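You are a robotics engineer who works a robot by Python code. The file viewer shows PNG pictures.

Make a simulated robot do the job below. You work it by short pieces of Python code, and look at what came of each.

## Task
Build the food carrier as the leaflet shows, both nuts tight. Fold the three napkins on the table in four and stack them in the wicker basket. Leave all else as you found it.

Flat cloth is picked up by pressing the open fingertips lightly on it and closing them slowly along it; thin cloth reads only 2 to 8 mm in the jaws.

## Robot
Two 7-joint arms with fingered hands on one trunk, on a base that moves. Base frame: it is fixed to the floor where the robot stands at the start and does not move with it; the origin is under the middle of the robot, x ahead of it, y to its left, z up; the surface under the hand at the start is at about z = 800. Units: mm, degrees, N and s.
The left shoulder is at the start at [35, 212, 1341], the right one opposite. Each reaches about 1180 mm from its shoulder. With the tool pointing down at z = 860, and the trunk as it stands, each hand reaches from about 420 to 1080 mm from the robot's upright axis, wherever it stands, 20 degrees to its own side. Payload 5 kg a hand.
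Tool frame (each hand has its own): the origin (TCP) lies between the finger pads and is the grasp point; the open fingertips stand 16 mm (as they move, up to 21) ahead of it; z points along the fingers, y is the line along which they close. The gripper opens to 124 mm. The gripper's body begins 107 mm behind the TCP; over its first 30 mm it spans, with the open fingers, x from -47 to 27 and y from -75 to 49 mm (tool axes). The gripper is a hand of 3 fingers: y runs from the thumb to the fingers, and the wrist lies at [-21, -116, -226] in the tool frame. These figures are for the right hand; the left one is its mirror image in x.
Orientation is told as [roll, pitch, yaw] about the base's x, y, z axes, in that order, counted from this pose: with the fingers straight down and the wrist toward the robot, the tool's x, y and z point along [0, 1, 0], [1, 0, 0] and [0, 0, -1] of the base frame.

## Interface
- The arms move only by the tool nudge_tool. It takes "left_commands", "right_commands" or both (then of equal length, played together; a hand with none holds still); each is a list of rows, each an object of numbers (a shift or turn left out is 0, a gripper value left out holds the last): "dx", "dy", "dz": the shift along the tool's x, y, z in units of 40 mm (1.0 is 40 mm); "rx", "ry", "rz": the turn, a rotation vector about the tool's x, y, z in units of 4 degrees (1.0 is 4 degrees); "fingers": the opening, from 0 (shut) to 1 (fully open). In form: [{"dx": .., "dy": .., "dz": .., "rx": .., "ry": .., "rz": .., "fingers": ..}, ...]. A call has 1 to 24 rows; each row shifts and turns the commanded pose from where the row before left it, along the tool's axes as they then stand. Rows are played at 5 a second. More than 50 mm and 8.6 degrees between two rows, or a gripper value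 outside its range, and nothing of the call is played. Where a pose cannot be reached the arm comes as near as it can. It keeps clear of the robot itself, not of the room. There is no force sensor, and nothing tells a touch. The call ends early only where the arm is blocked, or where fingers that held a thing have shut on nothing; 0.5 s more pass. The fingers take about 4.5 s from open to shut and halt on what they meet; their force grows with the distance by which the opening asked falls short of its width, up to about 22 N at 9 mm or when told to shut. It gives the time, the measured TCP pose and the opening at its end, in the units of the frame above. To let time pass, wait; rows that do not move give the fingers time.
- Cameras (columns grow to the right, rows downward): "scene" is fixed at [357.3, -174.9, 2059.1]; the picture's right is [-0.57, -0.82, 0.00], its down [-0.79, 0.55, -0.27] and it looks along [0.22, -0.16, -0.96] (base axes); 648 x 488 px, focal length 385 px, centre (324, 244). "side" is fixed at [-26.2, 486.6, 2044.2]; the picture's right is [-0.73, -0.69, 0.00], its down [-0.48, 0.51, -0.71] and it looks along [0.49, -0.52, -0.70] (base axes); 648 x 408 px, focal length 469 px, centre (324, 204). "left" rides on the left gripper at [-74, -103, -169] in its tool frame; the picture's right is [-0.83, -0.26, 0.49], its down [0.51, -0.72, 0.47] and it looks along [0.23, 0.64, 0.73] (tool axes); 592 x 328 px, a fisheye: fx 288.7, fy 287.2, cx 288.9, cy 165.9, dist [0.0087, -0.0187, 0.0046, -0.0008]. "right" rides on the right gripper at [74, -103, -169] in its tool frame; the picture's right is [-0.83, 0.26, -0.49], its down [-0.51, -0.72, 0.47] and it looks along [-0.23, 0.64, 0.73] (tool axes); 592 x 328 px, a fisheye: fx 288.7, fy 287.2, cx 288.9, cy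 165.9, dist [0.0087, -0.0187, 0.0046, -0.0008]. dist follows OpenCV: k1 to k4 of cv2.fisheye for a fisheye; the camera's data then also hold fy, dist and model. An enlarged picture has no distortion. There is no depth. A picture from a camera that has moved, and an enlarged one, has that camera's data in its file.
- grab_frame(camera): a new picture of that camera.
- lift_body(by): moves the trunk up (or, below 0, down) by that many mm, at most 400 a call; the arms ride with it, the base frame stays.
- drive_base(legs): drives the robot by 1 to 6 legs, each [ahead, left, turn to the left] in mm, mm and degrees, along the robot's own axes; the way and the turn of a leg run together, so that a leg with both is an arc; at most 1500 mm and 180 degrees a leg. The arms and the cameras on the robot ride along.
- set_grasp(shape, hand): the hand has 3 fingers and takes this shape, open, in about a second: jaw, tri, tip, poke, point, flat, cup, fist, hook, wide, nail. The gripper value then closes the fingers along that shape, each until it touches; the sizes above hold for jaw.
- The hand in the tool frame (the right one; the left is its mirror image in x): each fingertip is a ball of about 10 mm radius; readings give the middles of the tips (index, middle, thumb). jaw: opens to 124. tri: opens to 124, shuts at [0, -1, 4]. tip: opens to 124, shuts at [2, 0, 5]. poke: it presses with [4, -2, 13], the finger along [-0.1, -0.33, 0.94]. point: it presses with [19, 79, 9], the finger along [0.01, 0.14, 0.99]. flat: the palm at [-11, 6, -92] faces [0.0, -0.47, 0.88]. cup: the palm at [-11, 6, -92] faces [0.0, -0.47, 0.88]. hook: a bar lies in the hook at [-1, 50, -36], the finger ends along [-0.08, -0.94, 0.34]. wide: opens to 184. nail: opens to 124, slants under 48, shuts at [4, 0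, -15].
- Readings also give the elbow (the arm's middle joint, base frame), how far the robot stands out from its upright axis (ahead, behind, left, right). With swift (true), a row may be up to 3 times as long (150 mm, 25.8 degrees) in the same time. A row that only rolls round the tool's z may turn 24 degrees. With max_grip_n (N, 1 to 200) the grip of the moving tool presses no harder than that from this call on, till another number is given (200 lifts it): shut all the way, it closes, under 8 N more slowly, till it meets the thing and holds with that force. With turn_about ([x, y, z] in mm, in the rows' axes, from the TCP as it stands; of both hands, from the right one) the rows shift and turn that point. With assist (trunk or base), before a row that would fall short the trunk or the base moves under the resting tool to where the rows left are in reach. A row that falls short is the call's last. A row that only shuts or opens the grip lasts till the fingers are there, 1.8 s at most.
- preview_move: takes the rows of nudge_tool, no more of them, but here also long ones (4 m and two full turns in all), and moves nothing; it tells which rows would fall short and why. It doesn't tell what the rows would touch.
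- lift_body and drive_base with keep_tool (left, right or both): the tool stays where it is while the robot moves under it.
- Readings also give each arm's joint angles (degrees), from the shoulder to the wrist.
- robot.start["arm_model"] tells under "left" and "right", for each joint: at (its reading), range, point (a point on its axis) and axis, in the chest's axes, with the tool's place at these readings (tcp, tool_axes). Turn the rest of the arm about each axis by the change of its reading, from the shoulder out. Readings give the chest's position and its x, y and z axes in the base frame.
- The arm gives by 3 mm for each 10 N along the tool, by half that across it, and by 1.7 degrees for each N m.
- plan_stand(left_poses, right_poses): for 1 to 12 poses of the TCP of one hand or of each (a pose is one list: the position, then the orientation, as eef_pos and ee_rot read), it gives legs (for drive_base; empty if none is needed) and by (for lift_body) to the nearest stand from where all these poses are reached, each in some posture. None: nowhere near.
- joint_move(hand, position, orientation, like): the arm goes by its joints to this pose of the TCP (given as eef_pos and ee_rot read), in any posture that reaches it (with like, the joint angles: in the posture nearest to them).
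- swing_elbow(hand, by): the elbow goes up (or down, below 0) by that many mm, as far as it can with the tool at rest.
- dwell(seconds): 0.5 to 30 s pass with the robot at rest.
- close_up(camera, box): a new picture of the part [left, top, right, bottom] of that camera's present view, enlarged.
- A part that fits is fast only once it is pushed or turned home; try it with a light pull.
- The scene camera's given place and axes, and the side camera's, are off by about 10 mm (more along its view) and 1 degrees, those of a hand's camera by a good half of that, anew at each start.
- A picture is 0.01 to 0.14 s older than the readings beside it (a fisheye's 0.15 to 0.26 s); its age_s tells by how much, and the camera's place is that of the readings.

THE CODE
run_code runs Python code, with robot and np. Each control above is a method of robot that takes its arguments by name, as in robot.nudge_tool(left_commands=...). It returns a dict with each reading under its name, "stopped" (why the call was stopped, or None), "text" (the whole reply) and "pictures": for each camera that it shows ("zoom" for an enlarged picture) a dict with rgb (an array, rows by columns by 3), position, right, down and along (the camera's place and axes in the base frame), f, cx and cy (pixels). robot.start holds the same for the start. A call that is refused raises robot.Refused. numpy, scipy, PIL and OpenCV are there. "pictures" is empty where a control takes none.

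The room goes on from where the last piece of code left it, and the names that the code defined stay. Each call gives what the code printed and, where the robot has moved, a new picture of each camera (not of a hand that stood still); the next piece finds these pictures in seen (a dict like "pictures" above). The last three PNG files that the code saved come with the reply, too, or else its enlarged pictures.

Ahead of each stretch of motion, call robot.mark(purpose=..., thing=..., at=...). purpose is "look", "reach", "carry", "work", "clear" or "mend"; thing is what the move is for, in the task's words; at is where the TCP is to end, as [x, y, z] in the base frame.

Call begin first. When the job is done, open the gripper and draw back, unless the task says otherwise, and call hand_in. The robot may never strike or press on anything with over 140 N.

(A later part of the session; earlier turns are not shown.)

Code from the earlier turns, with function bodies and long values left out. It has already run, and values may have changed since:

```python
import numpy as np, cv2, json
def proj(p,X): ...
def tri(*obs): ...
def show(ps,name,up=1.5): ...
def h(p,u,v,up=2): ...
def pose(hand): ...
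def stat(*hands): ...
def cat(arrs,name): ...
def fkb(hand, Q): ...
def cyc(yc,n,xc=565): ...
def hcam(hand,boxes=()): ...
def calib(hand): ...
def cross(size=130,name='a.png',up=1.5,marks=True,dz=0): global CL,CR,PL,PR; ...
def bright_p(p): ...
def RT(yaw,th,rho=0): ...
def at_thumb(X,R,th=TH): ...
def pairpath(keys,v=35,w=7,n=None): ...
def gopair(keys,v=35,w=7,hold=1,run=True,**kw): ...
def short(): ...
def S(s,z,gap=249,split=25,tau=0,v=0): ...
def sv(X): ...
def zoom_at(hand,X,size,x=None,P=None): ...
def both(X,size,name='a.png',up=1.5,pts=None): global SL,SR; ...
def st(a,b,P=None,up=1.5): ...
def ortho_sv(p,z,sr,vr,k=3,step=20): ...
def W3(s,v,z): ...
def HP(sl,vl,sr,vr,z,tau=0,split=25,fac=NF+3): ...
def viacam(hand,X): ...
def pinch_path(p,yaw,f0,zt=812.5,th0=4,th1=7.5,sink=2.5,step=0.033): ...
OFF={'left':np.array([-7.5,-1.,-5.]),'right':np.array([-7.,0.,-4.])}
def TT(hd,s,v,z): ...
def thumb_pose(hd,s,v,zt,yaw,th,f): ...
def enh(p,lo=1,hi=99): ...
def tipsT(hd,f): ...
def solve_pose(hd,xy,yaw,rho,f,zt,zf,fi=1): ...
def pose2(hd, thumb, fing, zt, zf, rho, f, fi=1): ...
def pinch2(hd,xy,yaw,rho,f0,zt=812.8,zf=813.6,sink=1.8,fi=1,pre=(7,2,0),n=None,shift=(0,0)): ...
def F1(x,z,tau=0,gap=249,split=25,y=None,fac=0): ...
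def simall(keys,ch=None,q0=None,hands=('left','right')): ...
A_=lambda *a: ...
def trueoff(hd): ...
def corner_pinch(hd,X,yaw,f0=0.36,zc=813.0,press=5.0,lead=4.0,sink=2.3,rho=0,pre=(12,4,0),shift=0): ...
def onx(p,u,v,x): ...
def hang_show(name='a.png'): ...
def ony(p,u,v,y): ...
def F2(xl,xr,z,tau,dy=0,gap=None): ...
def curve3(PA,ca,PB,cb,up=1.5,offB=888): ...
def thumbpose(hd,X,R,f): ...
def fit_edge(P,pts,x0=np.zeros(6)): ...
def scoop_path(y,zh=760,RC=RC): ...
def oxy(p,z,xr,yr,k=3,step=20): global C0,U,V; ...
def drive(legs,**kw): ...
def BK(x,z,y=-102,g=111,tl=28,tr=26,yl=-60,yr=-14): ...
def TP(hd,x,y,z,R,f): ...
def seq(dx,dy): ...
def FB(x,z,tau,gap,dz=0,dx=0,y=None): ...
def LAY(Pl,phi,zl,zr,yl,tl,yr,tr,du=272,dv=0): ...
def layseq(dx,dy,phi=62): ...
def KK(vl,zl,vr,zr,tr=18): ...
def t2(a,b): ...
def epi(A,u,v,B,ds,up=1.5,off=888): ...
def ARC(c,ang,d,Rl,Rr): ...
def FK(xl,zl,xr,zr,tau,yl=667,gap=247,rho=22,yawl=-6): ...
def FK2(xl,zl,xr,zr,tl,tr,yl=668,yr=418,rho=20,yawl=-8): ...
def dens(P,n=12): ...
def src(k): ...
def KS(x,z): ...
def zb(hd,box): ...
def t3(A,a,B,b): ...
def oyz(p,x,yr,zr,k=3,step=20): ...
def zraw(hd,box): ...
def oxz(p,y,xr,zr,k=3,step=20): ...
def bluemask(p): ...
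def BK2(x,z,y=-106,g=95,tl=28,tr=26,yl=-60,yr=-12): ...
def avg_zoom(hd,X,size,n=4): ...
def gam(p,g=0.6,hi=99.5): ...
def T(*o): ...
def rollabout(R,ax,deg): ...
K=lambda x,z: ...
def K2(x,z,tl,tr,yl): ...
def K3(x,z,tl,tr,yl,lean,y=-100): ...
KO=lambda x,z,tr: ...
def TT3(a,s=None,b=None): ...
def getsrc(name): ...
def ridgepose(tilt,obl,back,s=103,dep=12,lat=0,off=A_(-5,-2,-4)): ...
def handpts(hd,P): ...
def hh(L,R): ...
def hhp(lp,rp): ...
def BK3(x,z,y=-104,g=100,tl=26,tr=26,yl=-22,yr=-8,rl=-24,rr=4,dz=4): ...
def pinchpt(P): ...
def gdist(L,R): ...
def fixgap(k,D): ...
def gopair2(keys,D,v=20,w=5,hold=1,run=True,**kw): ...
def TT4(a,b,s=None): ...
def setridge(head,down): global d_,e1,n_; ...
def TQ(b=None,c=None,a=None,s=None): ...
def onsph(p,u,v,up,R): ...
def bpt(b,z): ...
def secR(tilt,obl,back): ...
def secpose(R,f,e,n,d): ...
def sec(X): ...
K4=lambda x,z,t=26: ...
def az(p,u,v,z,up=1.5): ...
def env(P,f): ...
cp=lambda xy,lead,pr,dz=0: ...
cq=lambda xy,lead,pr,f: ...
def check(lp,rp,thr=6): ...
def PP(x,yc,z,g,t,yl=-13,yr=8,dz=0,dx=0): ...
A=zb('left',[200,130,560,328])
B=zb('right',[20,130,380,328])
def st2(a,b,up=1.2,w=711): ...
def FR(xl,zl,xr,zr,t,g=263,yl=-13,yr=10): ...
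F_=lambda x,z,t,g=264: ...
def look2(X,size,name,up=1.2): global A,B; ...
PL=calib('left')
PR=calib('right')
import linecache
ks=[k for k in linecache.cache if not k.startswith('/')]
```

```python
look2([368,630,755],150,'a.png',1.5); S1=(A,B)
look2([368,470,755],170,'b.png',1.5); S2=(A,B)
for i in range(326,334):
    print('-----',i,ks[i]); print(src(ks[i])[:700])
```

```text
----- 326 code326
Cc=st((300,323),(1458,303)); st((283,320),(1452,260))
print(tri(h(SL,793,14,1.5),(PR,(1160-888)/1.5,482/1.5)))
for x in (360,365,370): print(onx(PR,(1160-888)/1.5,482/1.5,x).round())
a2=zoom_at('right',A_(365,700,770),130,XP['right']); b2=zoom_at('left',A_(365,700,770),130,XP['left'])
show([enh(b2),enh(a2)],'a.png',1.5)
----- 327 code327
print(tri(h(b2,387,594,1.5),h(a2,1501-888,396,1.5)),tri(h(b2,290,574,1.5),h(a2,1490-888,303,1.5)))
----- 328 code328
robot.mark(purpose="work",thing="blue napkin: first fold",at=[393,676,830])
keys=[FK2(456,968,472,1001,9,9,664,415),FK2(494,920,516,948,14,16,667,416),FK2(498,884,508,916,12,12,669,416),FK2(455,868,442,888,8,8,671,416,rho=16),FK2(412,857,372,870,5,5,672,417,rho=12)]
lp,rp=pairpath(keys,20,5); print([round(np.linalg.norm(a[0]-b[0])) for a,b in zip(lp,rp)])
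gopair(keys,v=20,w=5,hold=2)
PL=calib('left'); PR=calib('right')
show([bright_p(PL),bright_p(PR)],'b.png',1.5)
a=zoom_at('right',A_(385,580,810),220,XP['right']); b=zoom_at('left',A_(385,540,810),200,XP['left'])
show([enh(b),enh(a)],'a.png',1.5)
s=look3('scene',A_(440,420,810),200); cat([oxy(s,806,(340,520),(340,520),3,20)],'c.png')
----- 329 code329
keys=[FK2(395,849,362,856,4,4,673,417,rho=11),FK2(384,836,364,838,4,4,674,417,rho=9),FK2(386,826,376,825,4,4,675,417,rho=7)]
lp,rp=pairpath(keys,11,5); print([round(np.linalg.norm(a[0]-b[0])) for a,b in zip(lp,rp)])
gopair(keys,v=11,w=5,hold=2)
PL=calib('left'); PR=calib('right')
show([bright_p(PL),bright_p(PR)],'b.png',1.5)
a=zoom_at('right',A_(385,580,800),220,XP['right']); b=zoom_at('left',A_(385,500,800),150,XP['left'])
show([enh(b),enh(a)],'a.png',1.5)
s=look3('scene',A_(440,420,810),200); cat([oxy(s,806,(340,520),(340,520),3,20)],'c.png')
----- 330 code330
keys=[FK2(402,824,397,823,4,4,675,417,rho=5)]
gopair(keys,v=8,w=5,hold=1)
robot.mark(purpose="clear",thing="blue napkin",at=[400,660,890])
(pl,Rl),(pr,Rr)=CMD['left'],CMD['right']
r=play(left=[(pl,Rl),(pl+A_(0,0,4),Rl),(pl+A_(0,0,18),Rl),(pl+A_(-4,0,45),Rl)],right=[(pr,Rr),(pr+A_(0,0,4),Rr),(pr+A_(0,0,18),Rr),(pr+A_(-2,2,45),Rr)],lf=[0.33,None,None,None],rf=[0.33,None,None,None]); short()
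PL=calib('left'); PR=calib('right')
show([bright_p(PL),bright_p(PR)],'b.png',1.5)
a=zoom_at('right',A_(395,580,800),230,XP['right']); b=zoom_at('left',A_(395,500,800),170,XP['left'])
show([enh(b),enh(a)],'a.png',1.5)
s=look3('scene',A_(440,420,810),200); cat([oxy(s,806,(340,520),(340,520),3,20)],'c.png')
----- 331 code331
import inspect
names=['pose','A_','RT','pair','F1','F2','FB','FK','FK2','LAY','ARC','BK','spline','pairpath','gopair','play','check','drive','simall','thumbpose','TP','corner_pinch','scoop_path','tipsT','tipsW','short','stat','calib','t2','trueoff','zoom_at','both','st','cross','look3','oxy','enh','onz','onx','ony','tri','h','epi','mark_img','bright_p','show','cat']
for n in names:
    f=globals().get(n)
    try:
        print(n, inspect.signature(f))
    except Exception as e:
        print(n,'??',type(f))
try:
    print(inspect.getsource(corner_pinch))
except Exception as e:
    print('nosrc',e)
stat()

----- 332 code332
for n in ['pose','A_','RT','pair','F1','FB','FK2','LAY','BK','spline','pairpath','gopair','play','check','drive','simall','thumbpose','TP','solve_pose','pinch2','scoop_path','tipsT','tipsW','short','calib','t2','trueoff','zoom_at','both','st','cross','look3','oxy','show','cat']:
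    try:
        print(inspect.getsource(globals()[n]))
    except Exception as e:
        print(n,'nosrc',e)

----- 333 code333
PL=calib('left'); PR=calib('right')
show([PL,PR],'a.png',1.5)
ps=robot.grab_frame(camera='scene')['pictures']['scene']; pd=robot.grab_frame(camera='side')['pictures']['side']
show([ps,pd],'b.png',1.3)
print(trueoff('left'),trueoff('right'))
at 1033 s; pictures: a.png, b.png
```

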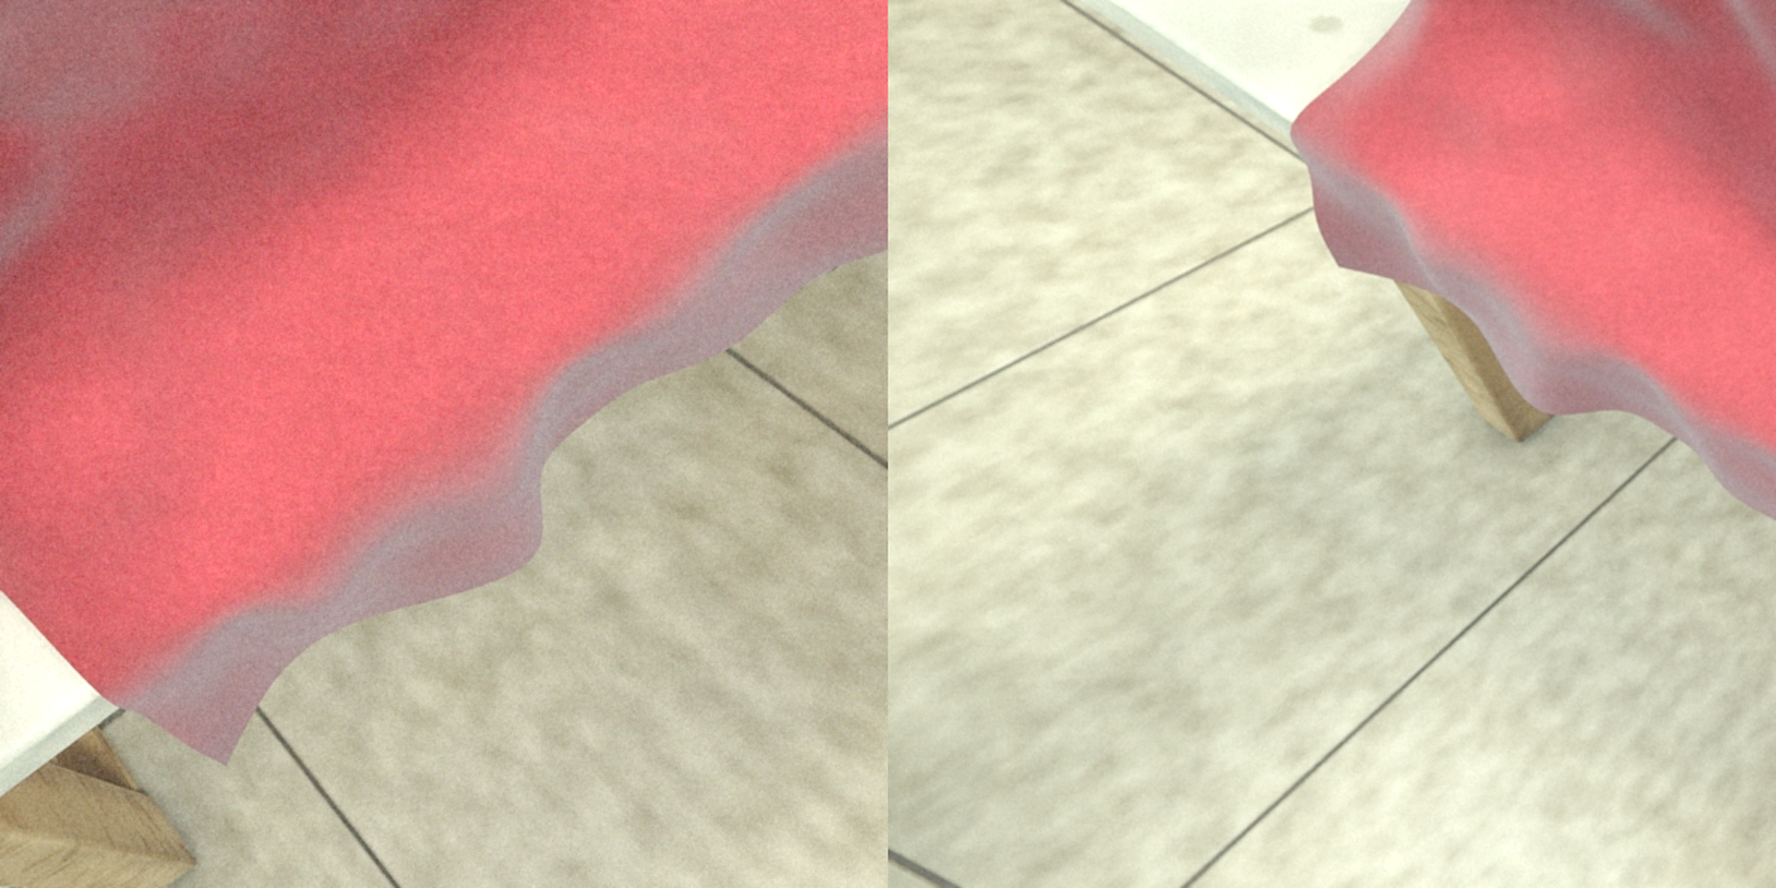

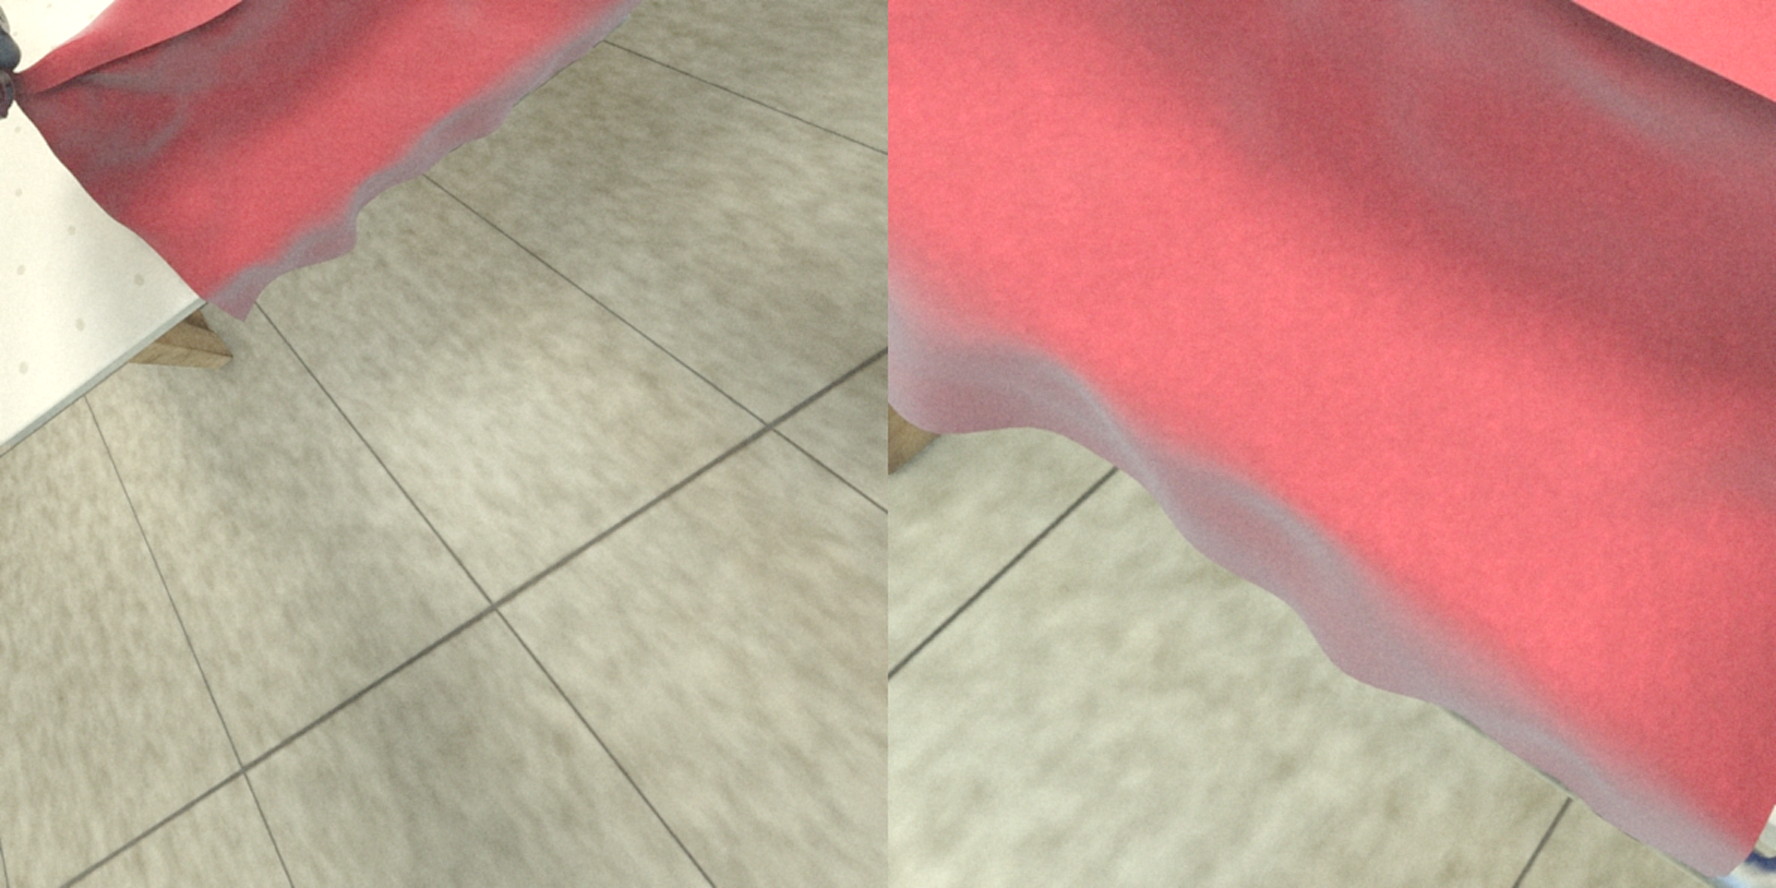

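```python
def t3(A,a,B,b):
    X,e=tri(h(A,*a,1.5),h(B,b[0]-888,b[1],1.5)); print(X.round(1),e); return X
t3(S1[0],(227,765),S1[1],(1339,266))
t3(S1[0],(535,555),S1[1],(1535,407))
t3(S1[0],(548,455),S1[1],(1625,411))
a=zb('left',[440,130,592,290]); b=zb('right',[150,230,310,328])
show([gam(a,.6),gam(b,.6)],'a.png',1.5)
cat([oxy(PL,803,(330,540),(360,740),k=2),oxy(PR,803,(330,540),(360,740),k=2)],'b.png')
S3=(a,b)
```

```text
[364.7 684.7 720.4] [0.4, 0.4]
[359.6 596.1 741.7] [0.1, 0.1]
[372.2 575.9 738.3] [0.1, 0.1]
at 1033 s; pictures: a.png, b.png
```

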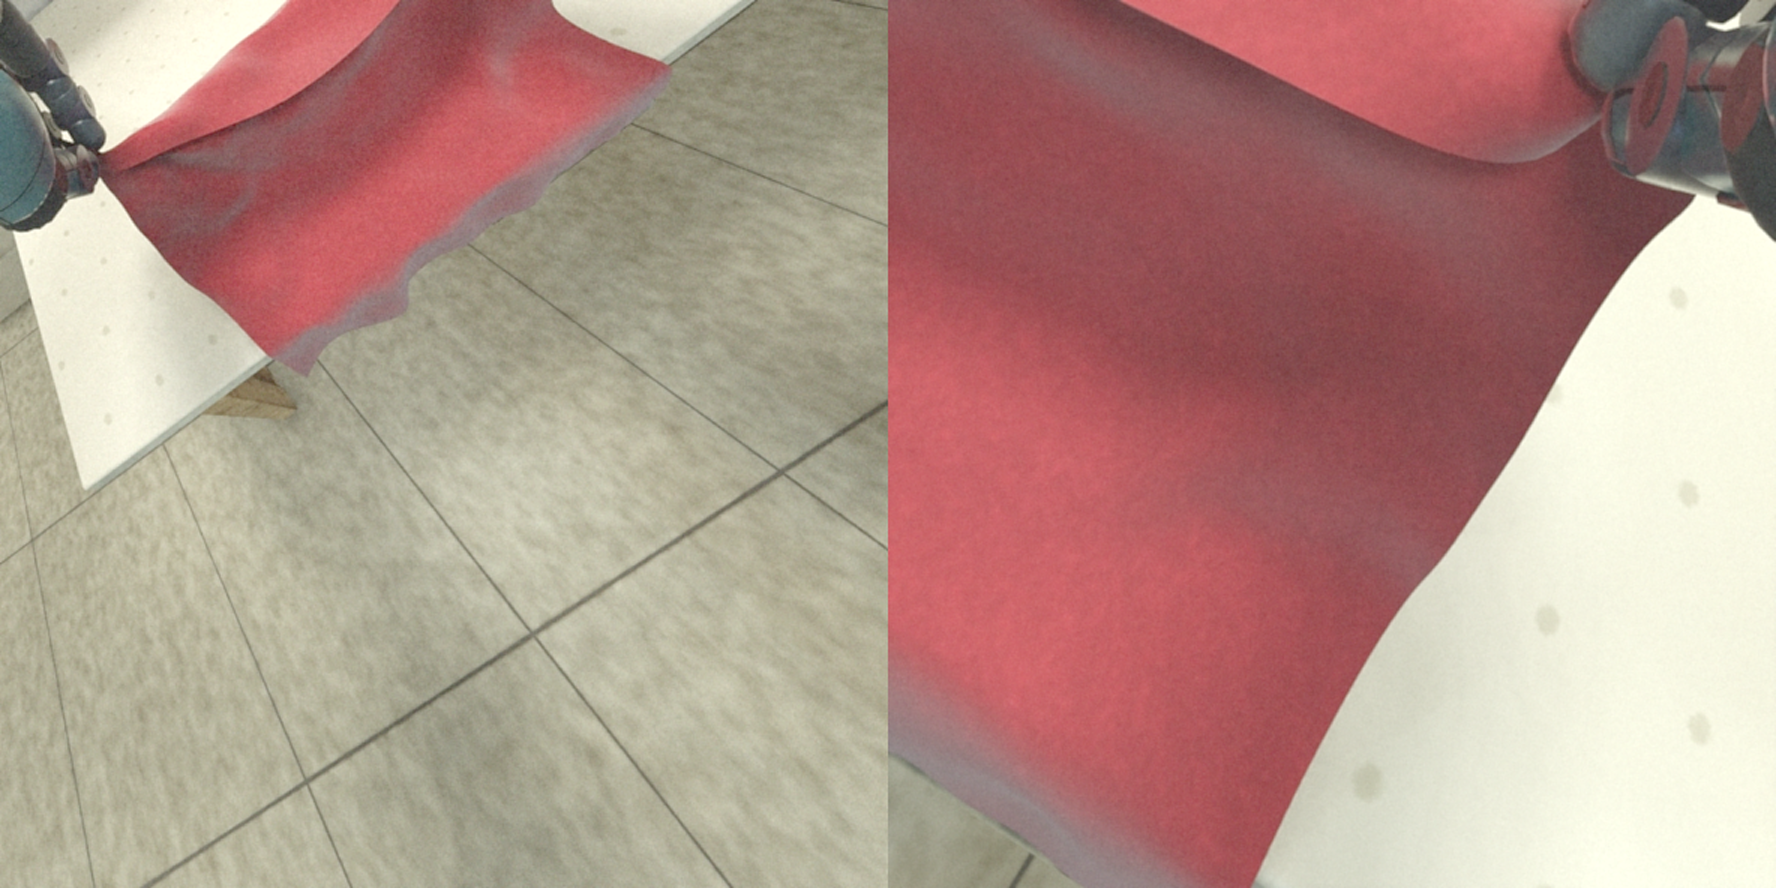

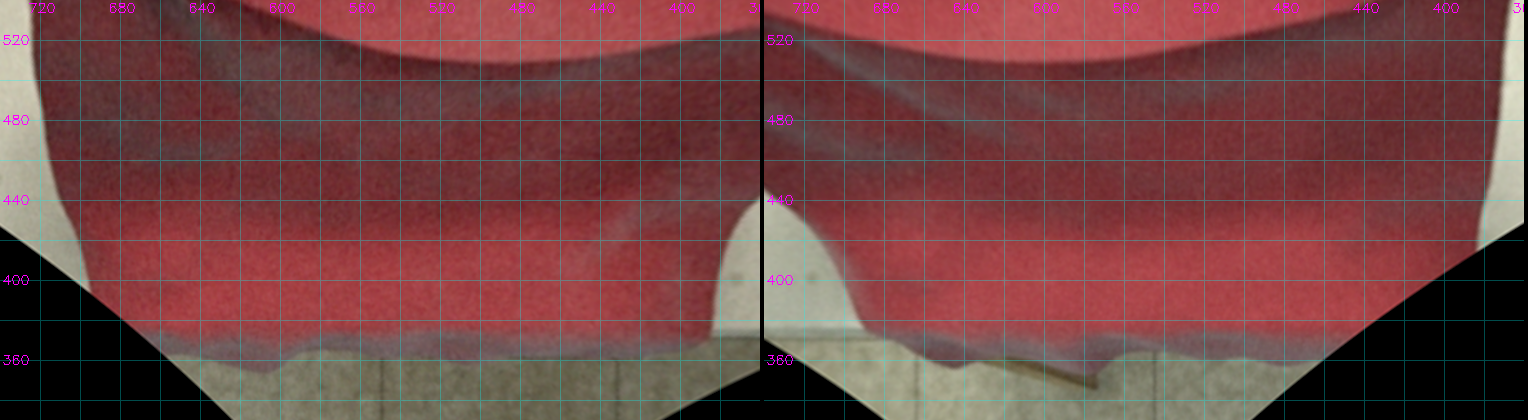

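```python
gl=pose('left')[0]+OFF['left']; gr=pose('right')[0]+OFF['right']; print(gl,gr)
look2(gl+[0,-15,-15],110,'a.png',1.5); S1=(A,B)
look2(gr+[0,15,-15],110,'b.png',1.5); S2=(A,B)
a=zb('left',[440,150,540,250]); b=zb('right',[260,318,340,328])
show([gam(a,.6),gam(b,.6)],'c.png',1.5); S3=(a,b)
```

```text
[457.88 694.25 982.65] [458.36 429.49 983.38]
at 1033 s; pictures: a.png, b.png, c.png
```

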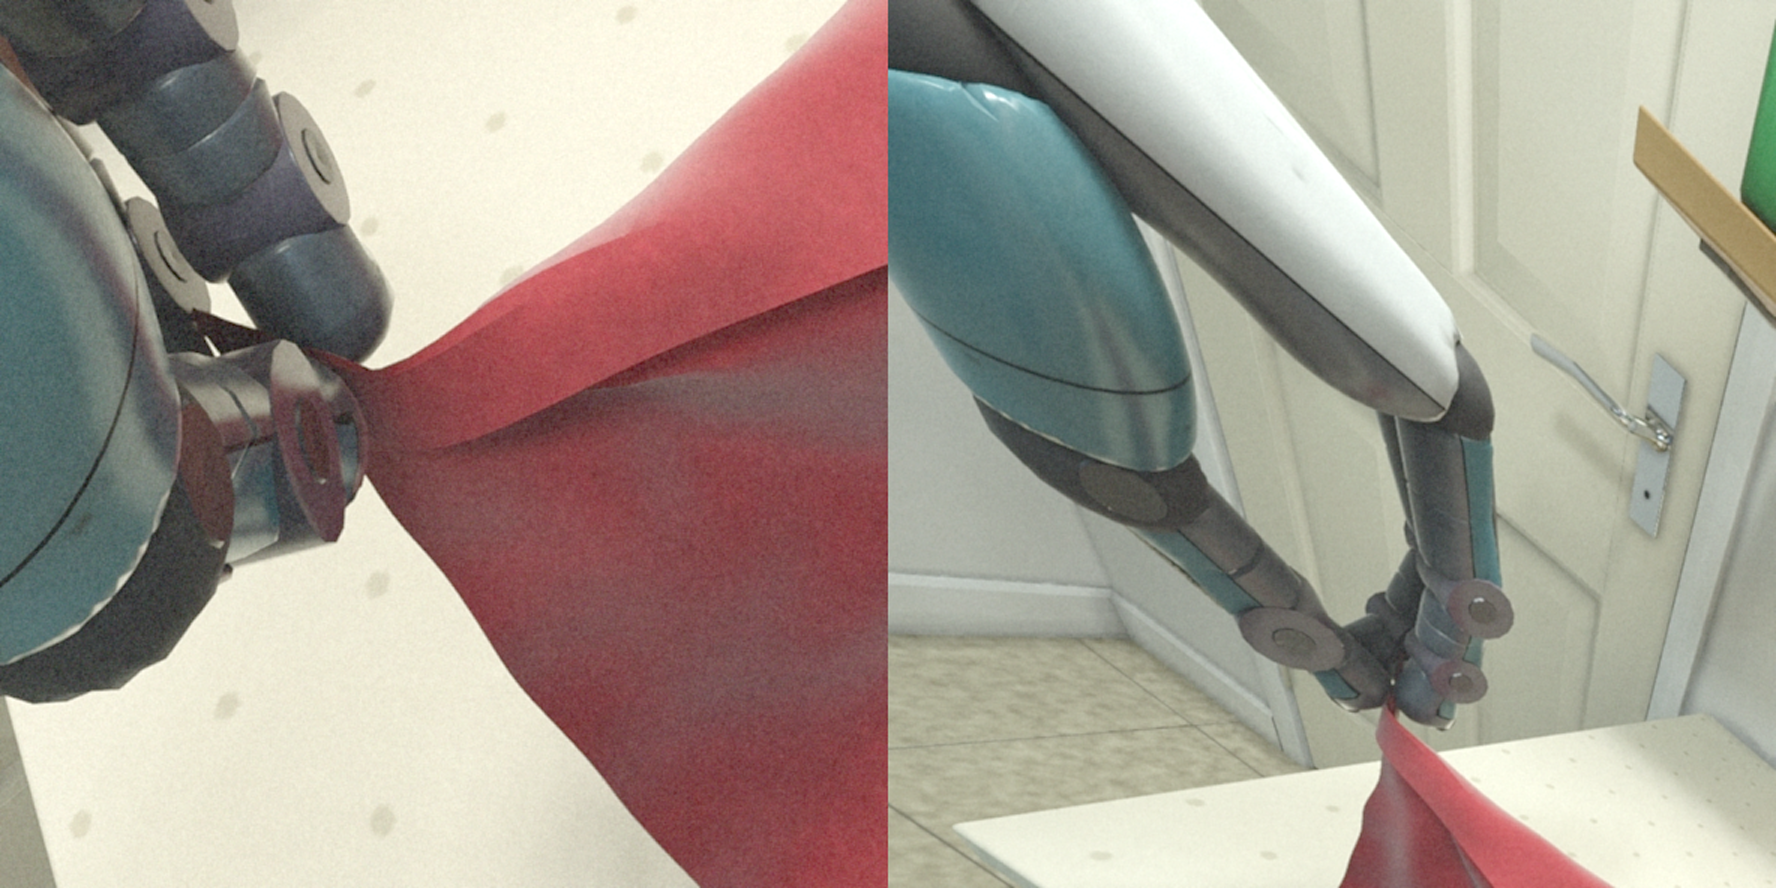

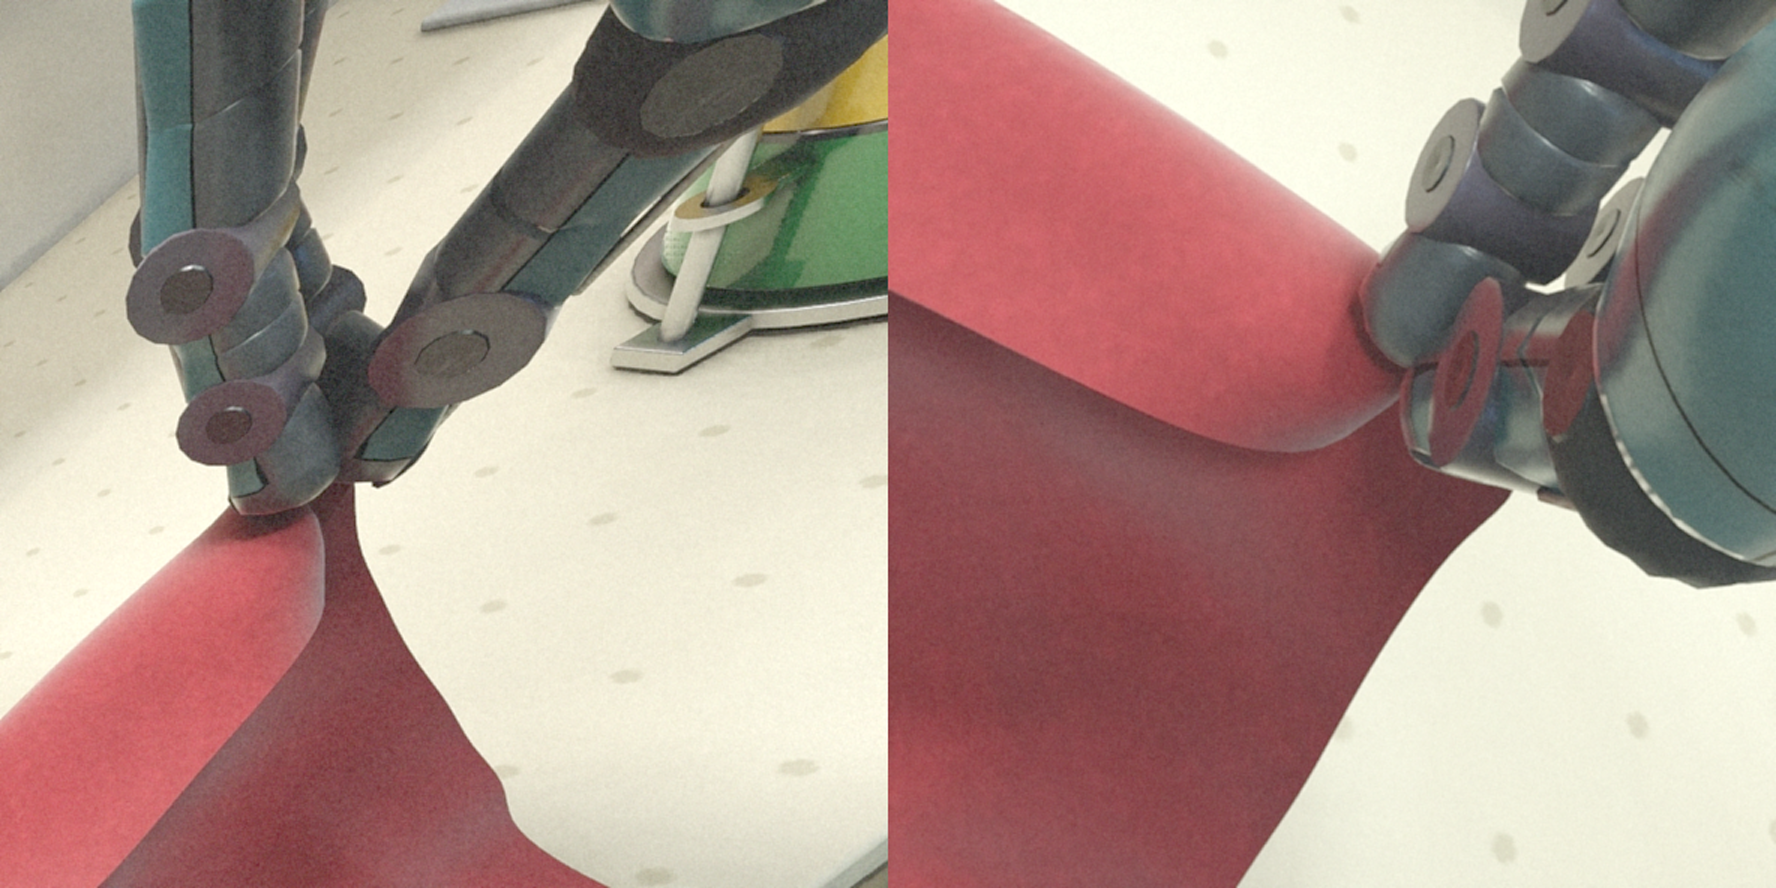

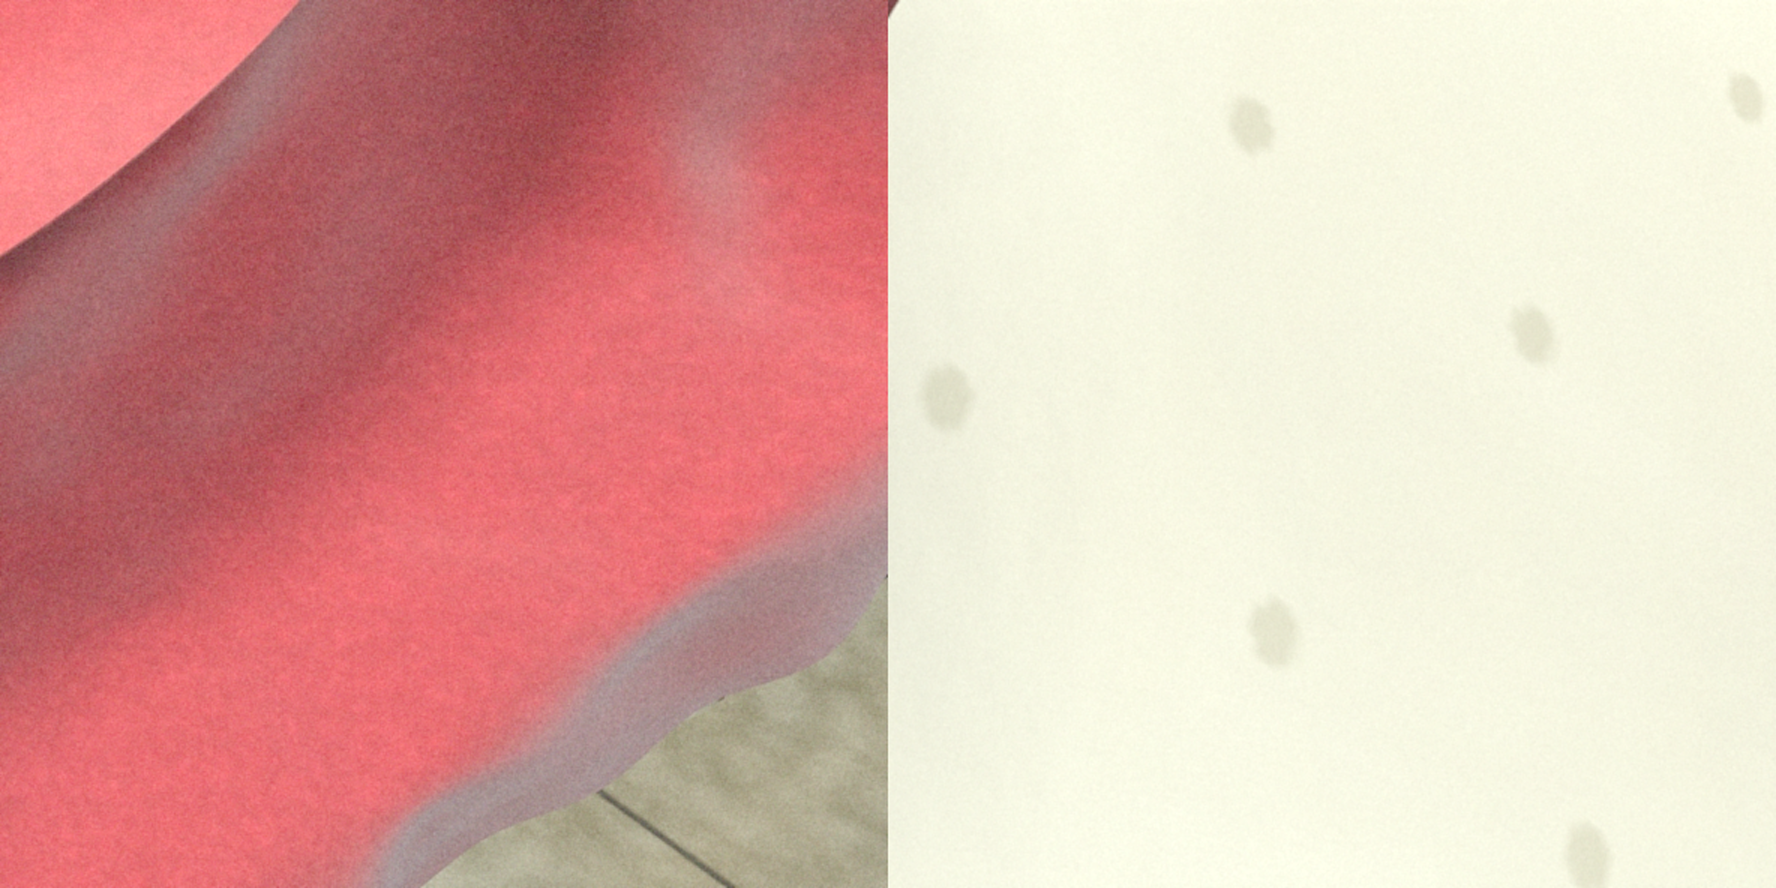

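```python
print(np.ravel(proj(PL,np.array([[368,385,750.]]))),np.ravel(proj(PR,np.array([[368,385,750.]]))))
a=zb('left',[505,135,575,205]); b=zb('right',[150,258,220,328]); b2=zb('right',[225,322,231,328]) if False else None
show([gam(a,.6),gam(b,.6)],'a.png',1.5); S3=(a,b)
```

```text
[569.94 181.58] [196.72 358.07]
at 1033 s; pictures: a.png
```

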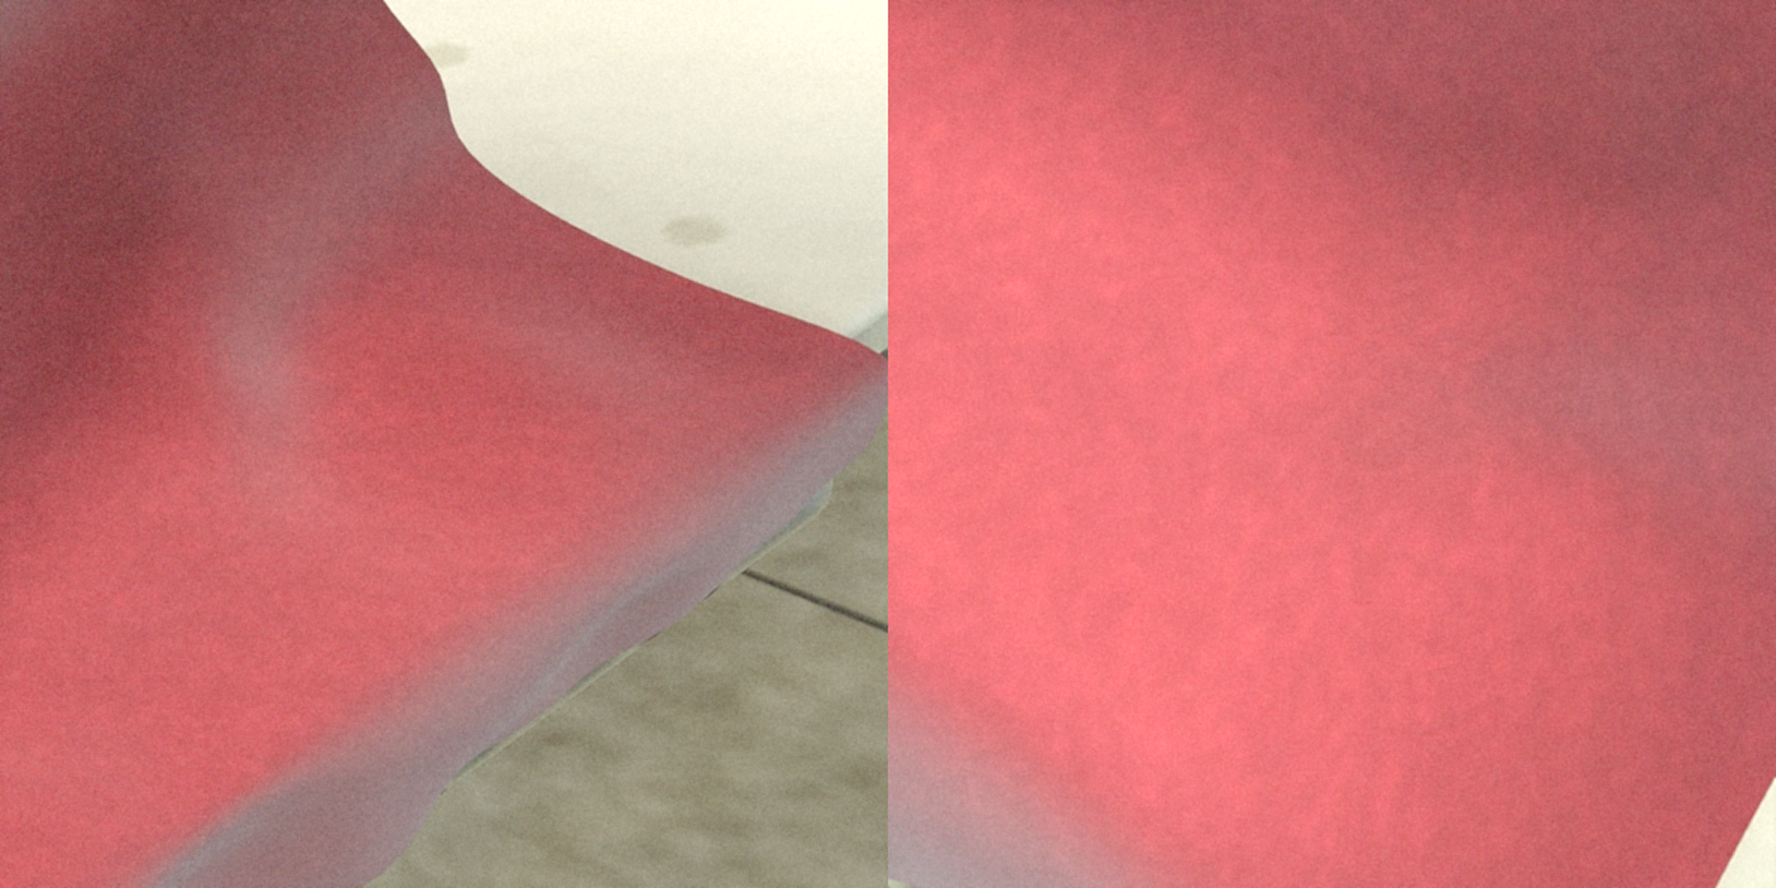

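```python
a=zb('left',[545,150,592,197]); b=zb('right',[150,318,250,328])
show([gam(a,.6),gam(b,.6)],'a.png',1.5); S3=(a,b)
for y in(380,390,400,410): print(ony(S3[0],480/1.5,480/1.5,y).round(1))
```

```text
[364.3 380.  755.4]
[362.7 390.  769.2]
[361.1 400.  783. ]
[359.5 410.  796.8]
at 1033 s; pictures: a.png
```

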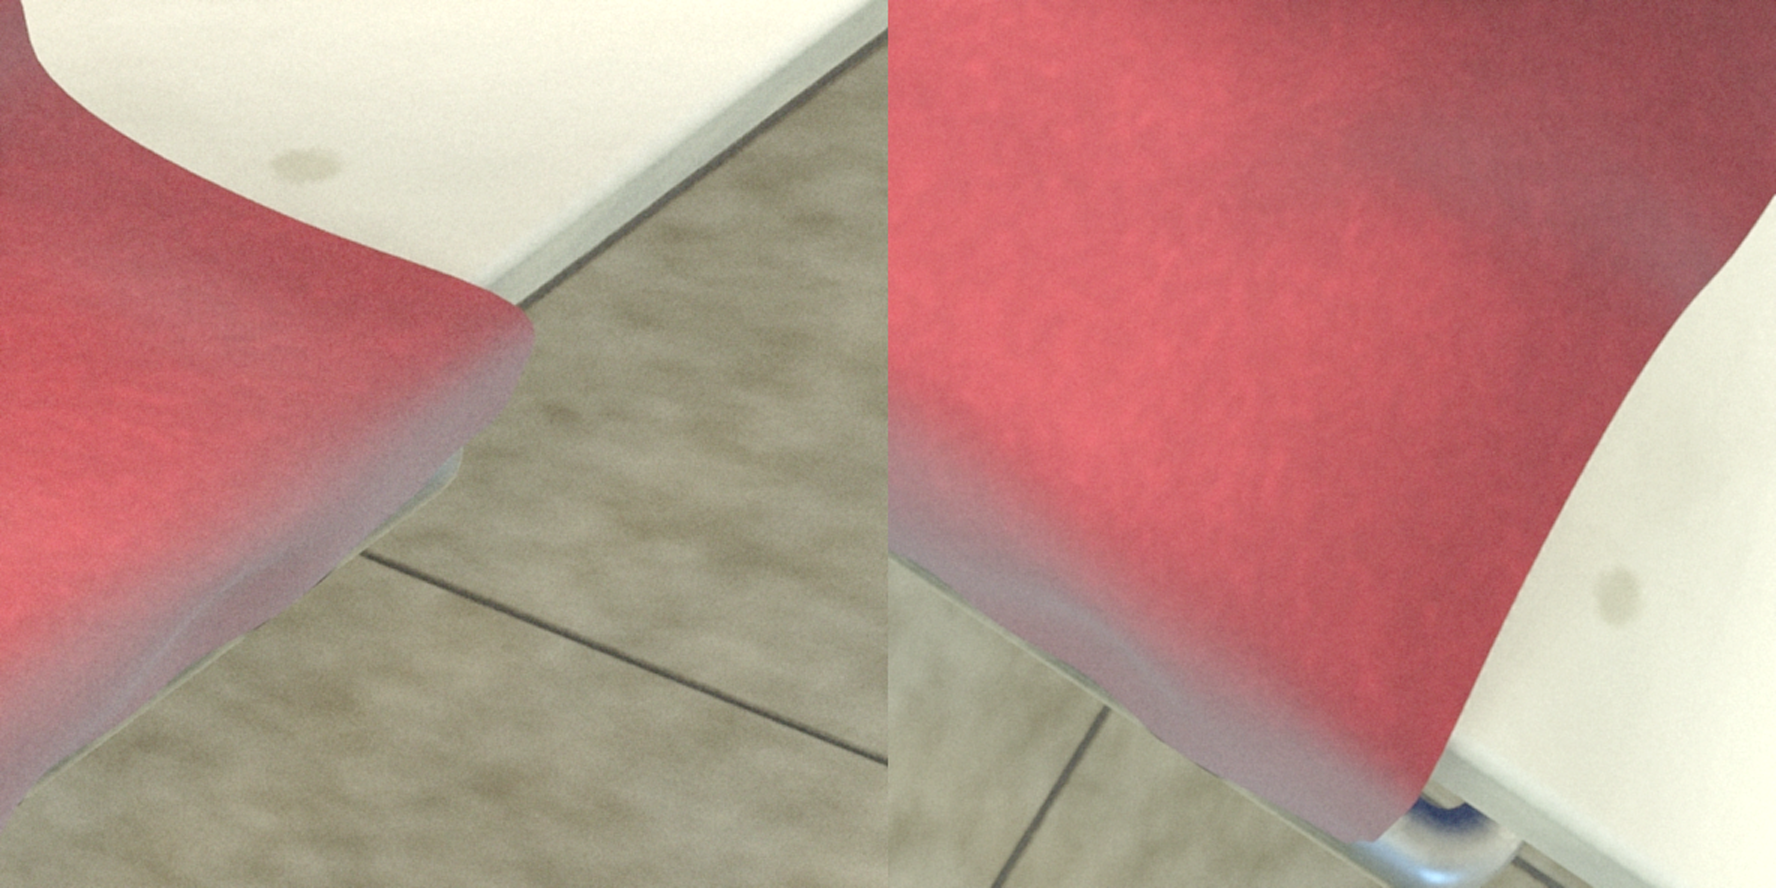

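```python
t3(S3[0],(450,455),S3[1],(1374,841))
t3(S3[0],(534,325),S3[1],(1420,797))
for y in(375,380,385): print(ony(S3[0],450/1.5,455/1.5,y).round(1))
```

```text
[370.8 369.4 744.4] [0.5, 0.5]
[370.2 380.1 793.5] [0.5, 0.5]
[369.2 375.  751.9]
[368.3 380.  758.7]
[367.5 385.  765.6]
at 1033 s; pictures: none, as the robot has not moved
```

```python
robot.mark(purpose='work',thing='red napkin: first fold',at=[423,430,1056])
keys=[FR(445,1035,443,1024,7,264),FR(425,1078,423,1056,6,264)]
gopair(keys,v=16,w=4,hold=3)
PL=calib('left'); PR=calib('right')
look2([368,630,770],190,'a.png',1.5); S1=(A,B)
a=zb('left',[500,150,592,242]); b=zb('right',[150,318,270,328])
show([gam(a,.6),gam(b,.6)],'b.png',1.5); S3=(a,b)
cat([oxy(PL,803,(330,480),(340,740),k=2),oxy(PR,803,(330,480),(340,740),k=2)],'c.png')
```

```text
rows 8
L err   0 clr  233 shelf   @0/8 mg  19 j4 q [105, 78, -97, 124, 57, -50, 46] E [-34, 1039, 1338]
R err   0 clr  231 handle  @0/8 mg  23 j4 q [112, 28, -107, 120, 43, -73, 94] E [261, -42, 1385]
l [424.3, 695.9, 1078.0] [0.1, -6.3, -13.0] w 3.1 E [ -37. 1040. 1338.] tips [[-8.4, 11.7, 5.5], [15.0, 4.8, 1.7], [1.4, -4.7, 0.7]] | cmd [ 425.  694. 1078.]
r [422.5, 431.3, 1056.1] [-0.1, -5.8, 10.0] w 0.0 E [ 262.  -40. 1386.] tips [[9.4, 6.0, 5.9], [-15.9, 4.7, 5.1], [-1.4, -4.5, 2.8]] | cmd [ 423.  430. 1056.]
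t 1035.0
left pnp [-1.2 -0.5 -2.5  0.6  0.4 -0. ] 16 0.54
right pnp [-5.9 -1.3  3.  -0.9  1.1  0.2] 32 0.48
at 1036 s; pictures: scene, right, left, side, a.png, b.png, c.png
```

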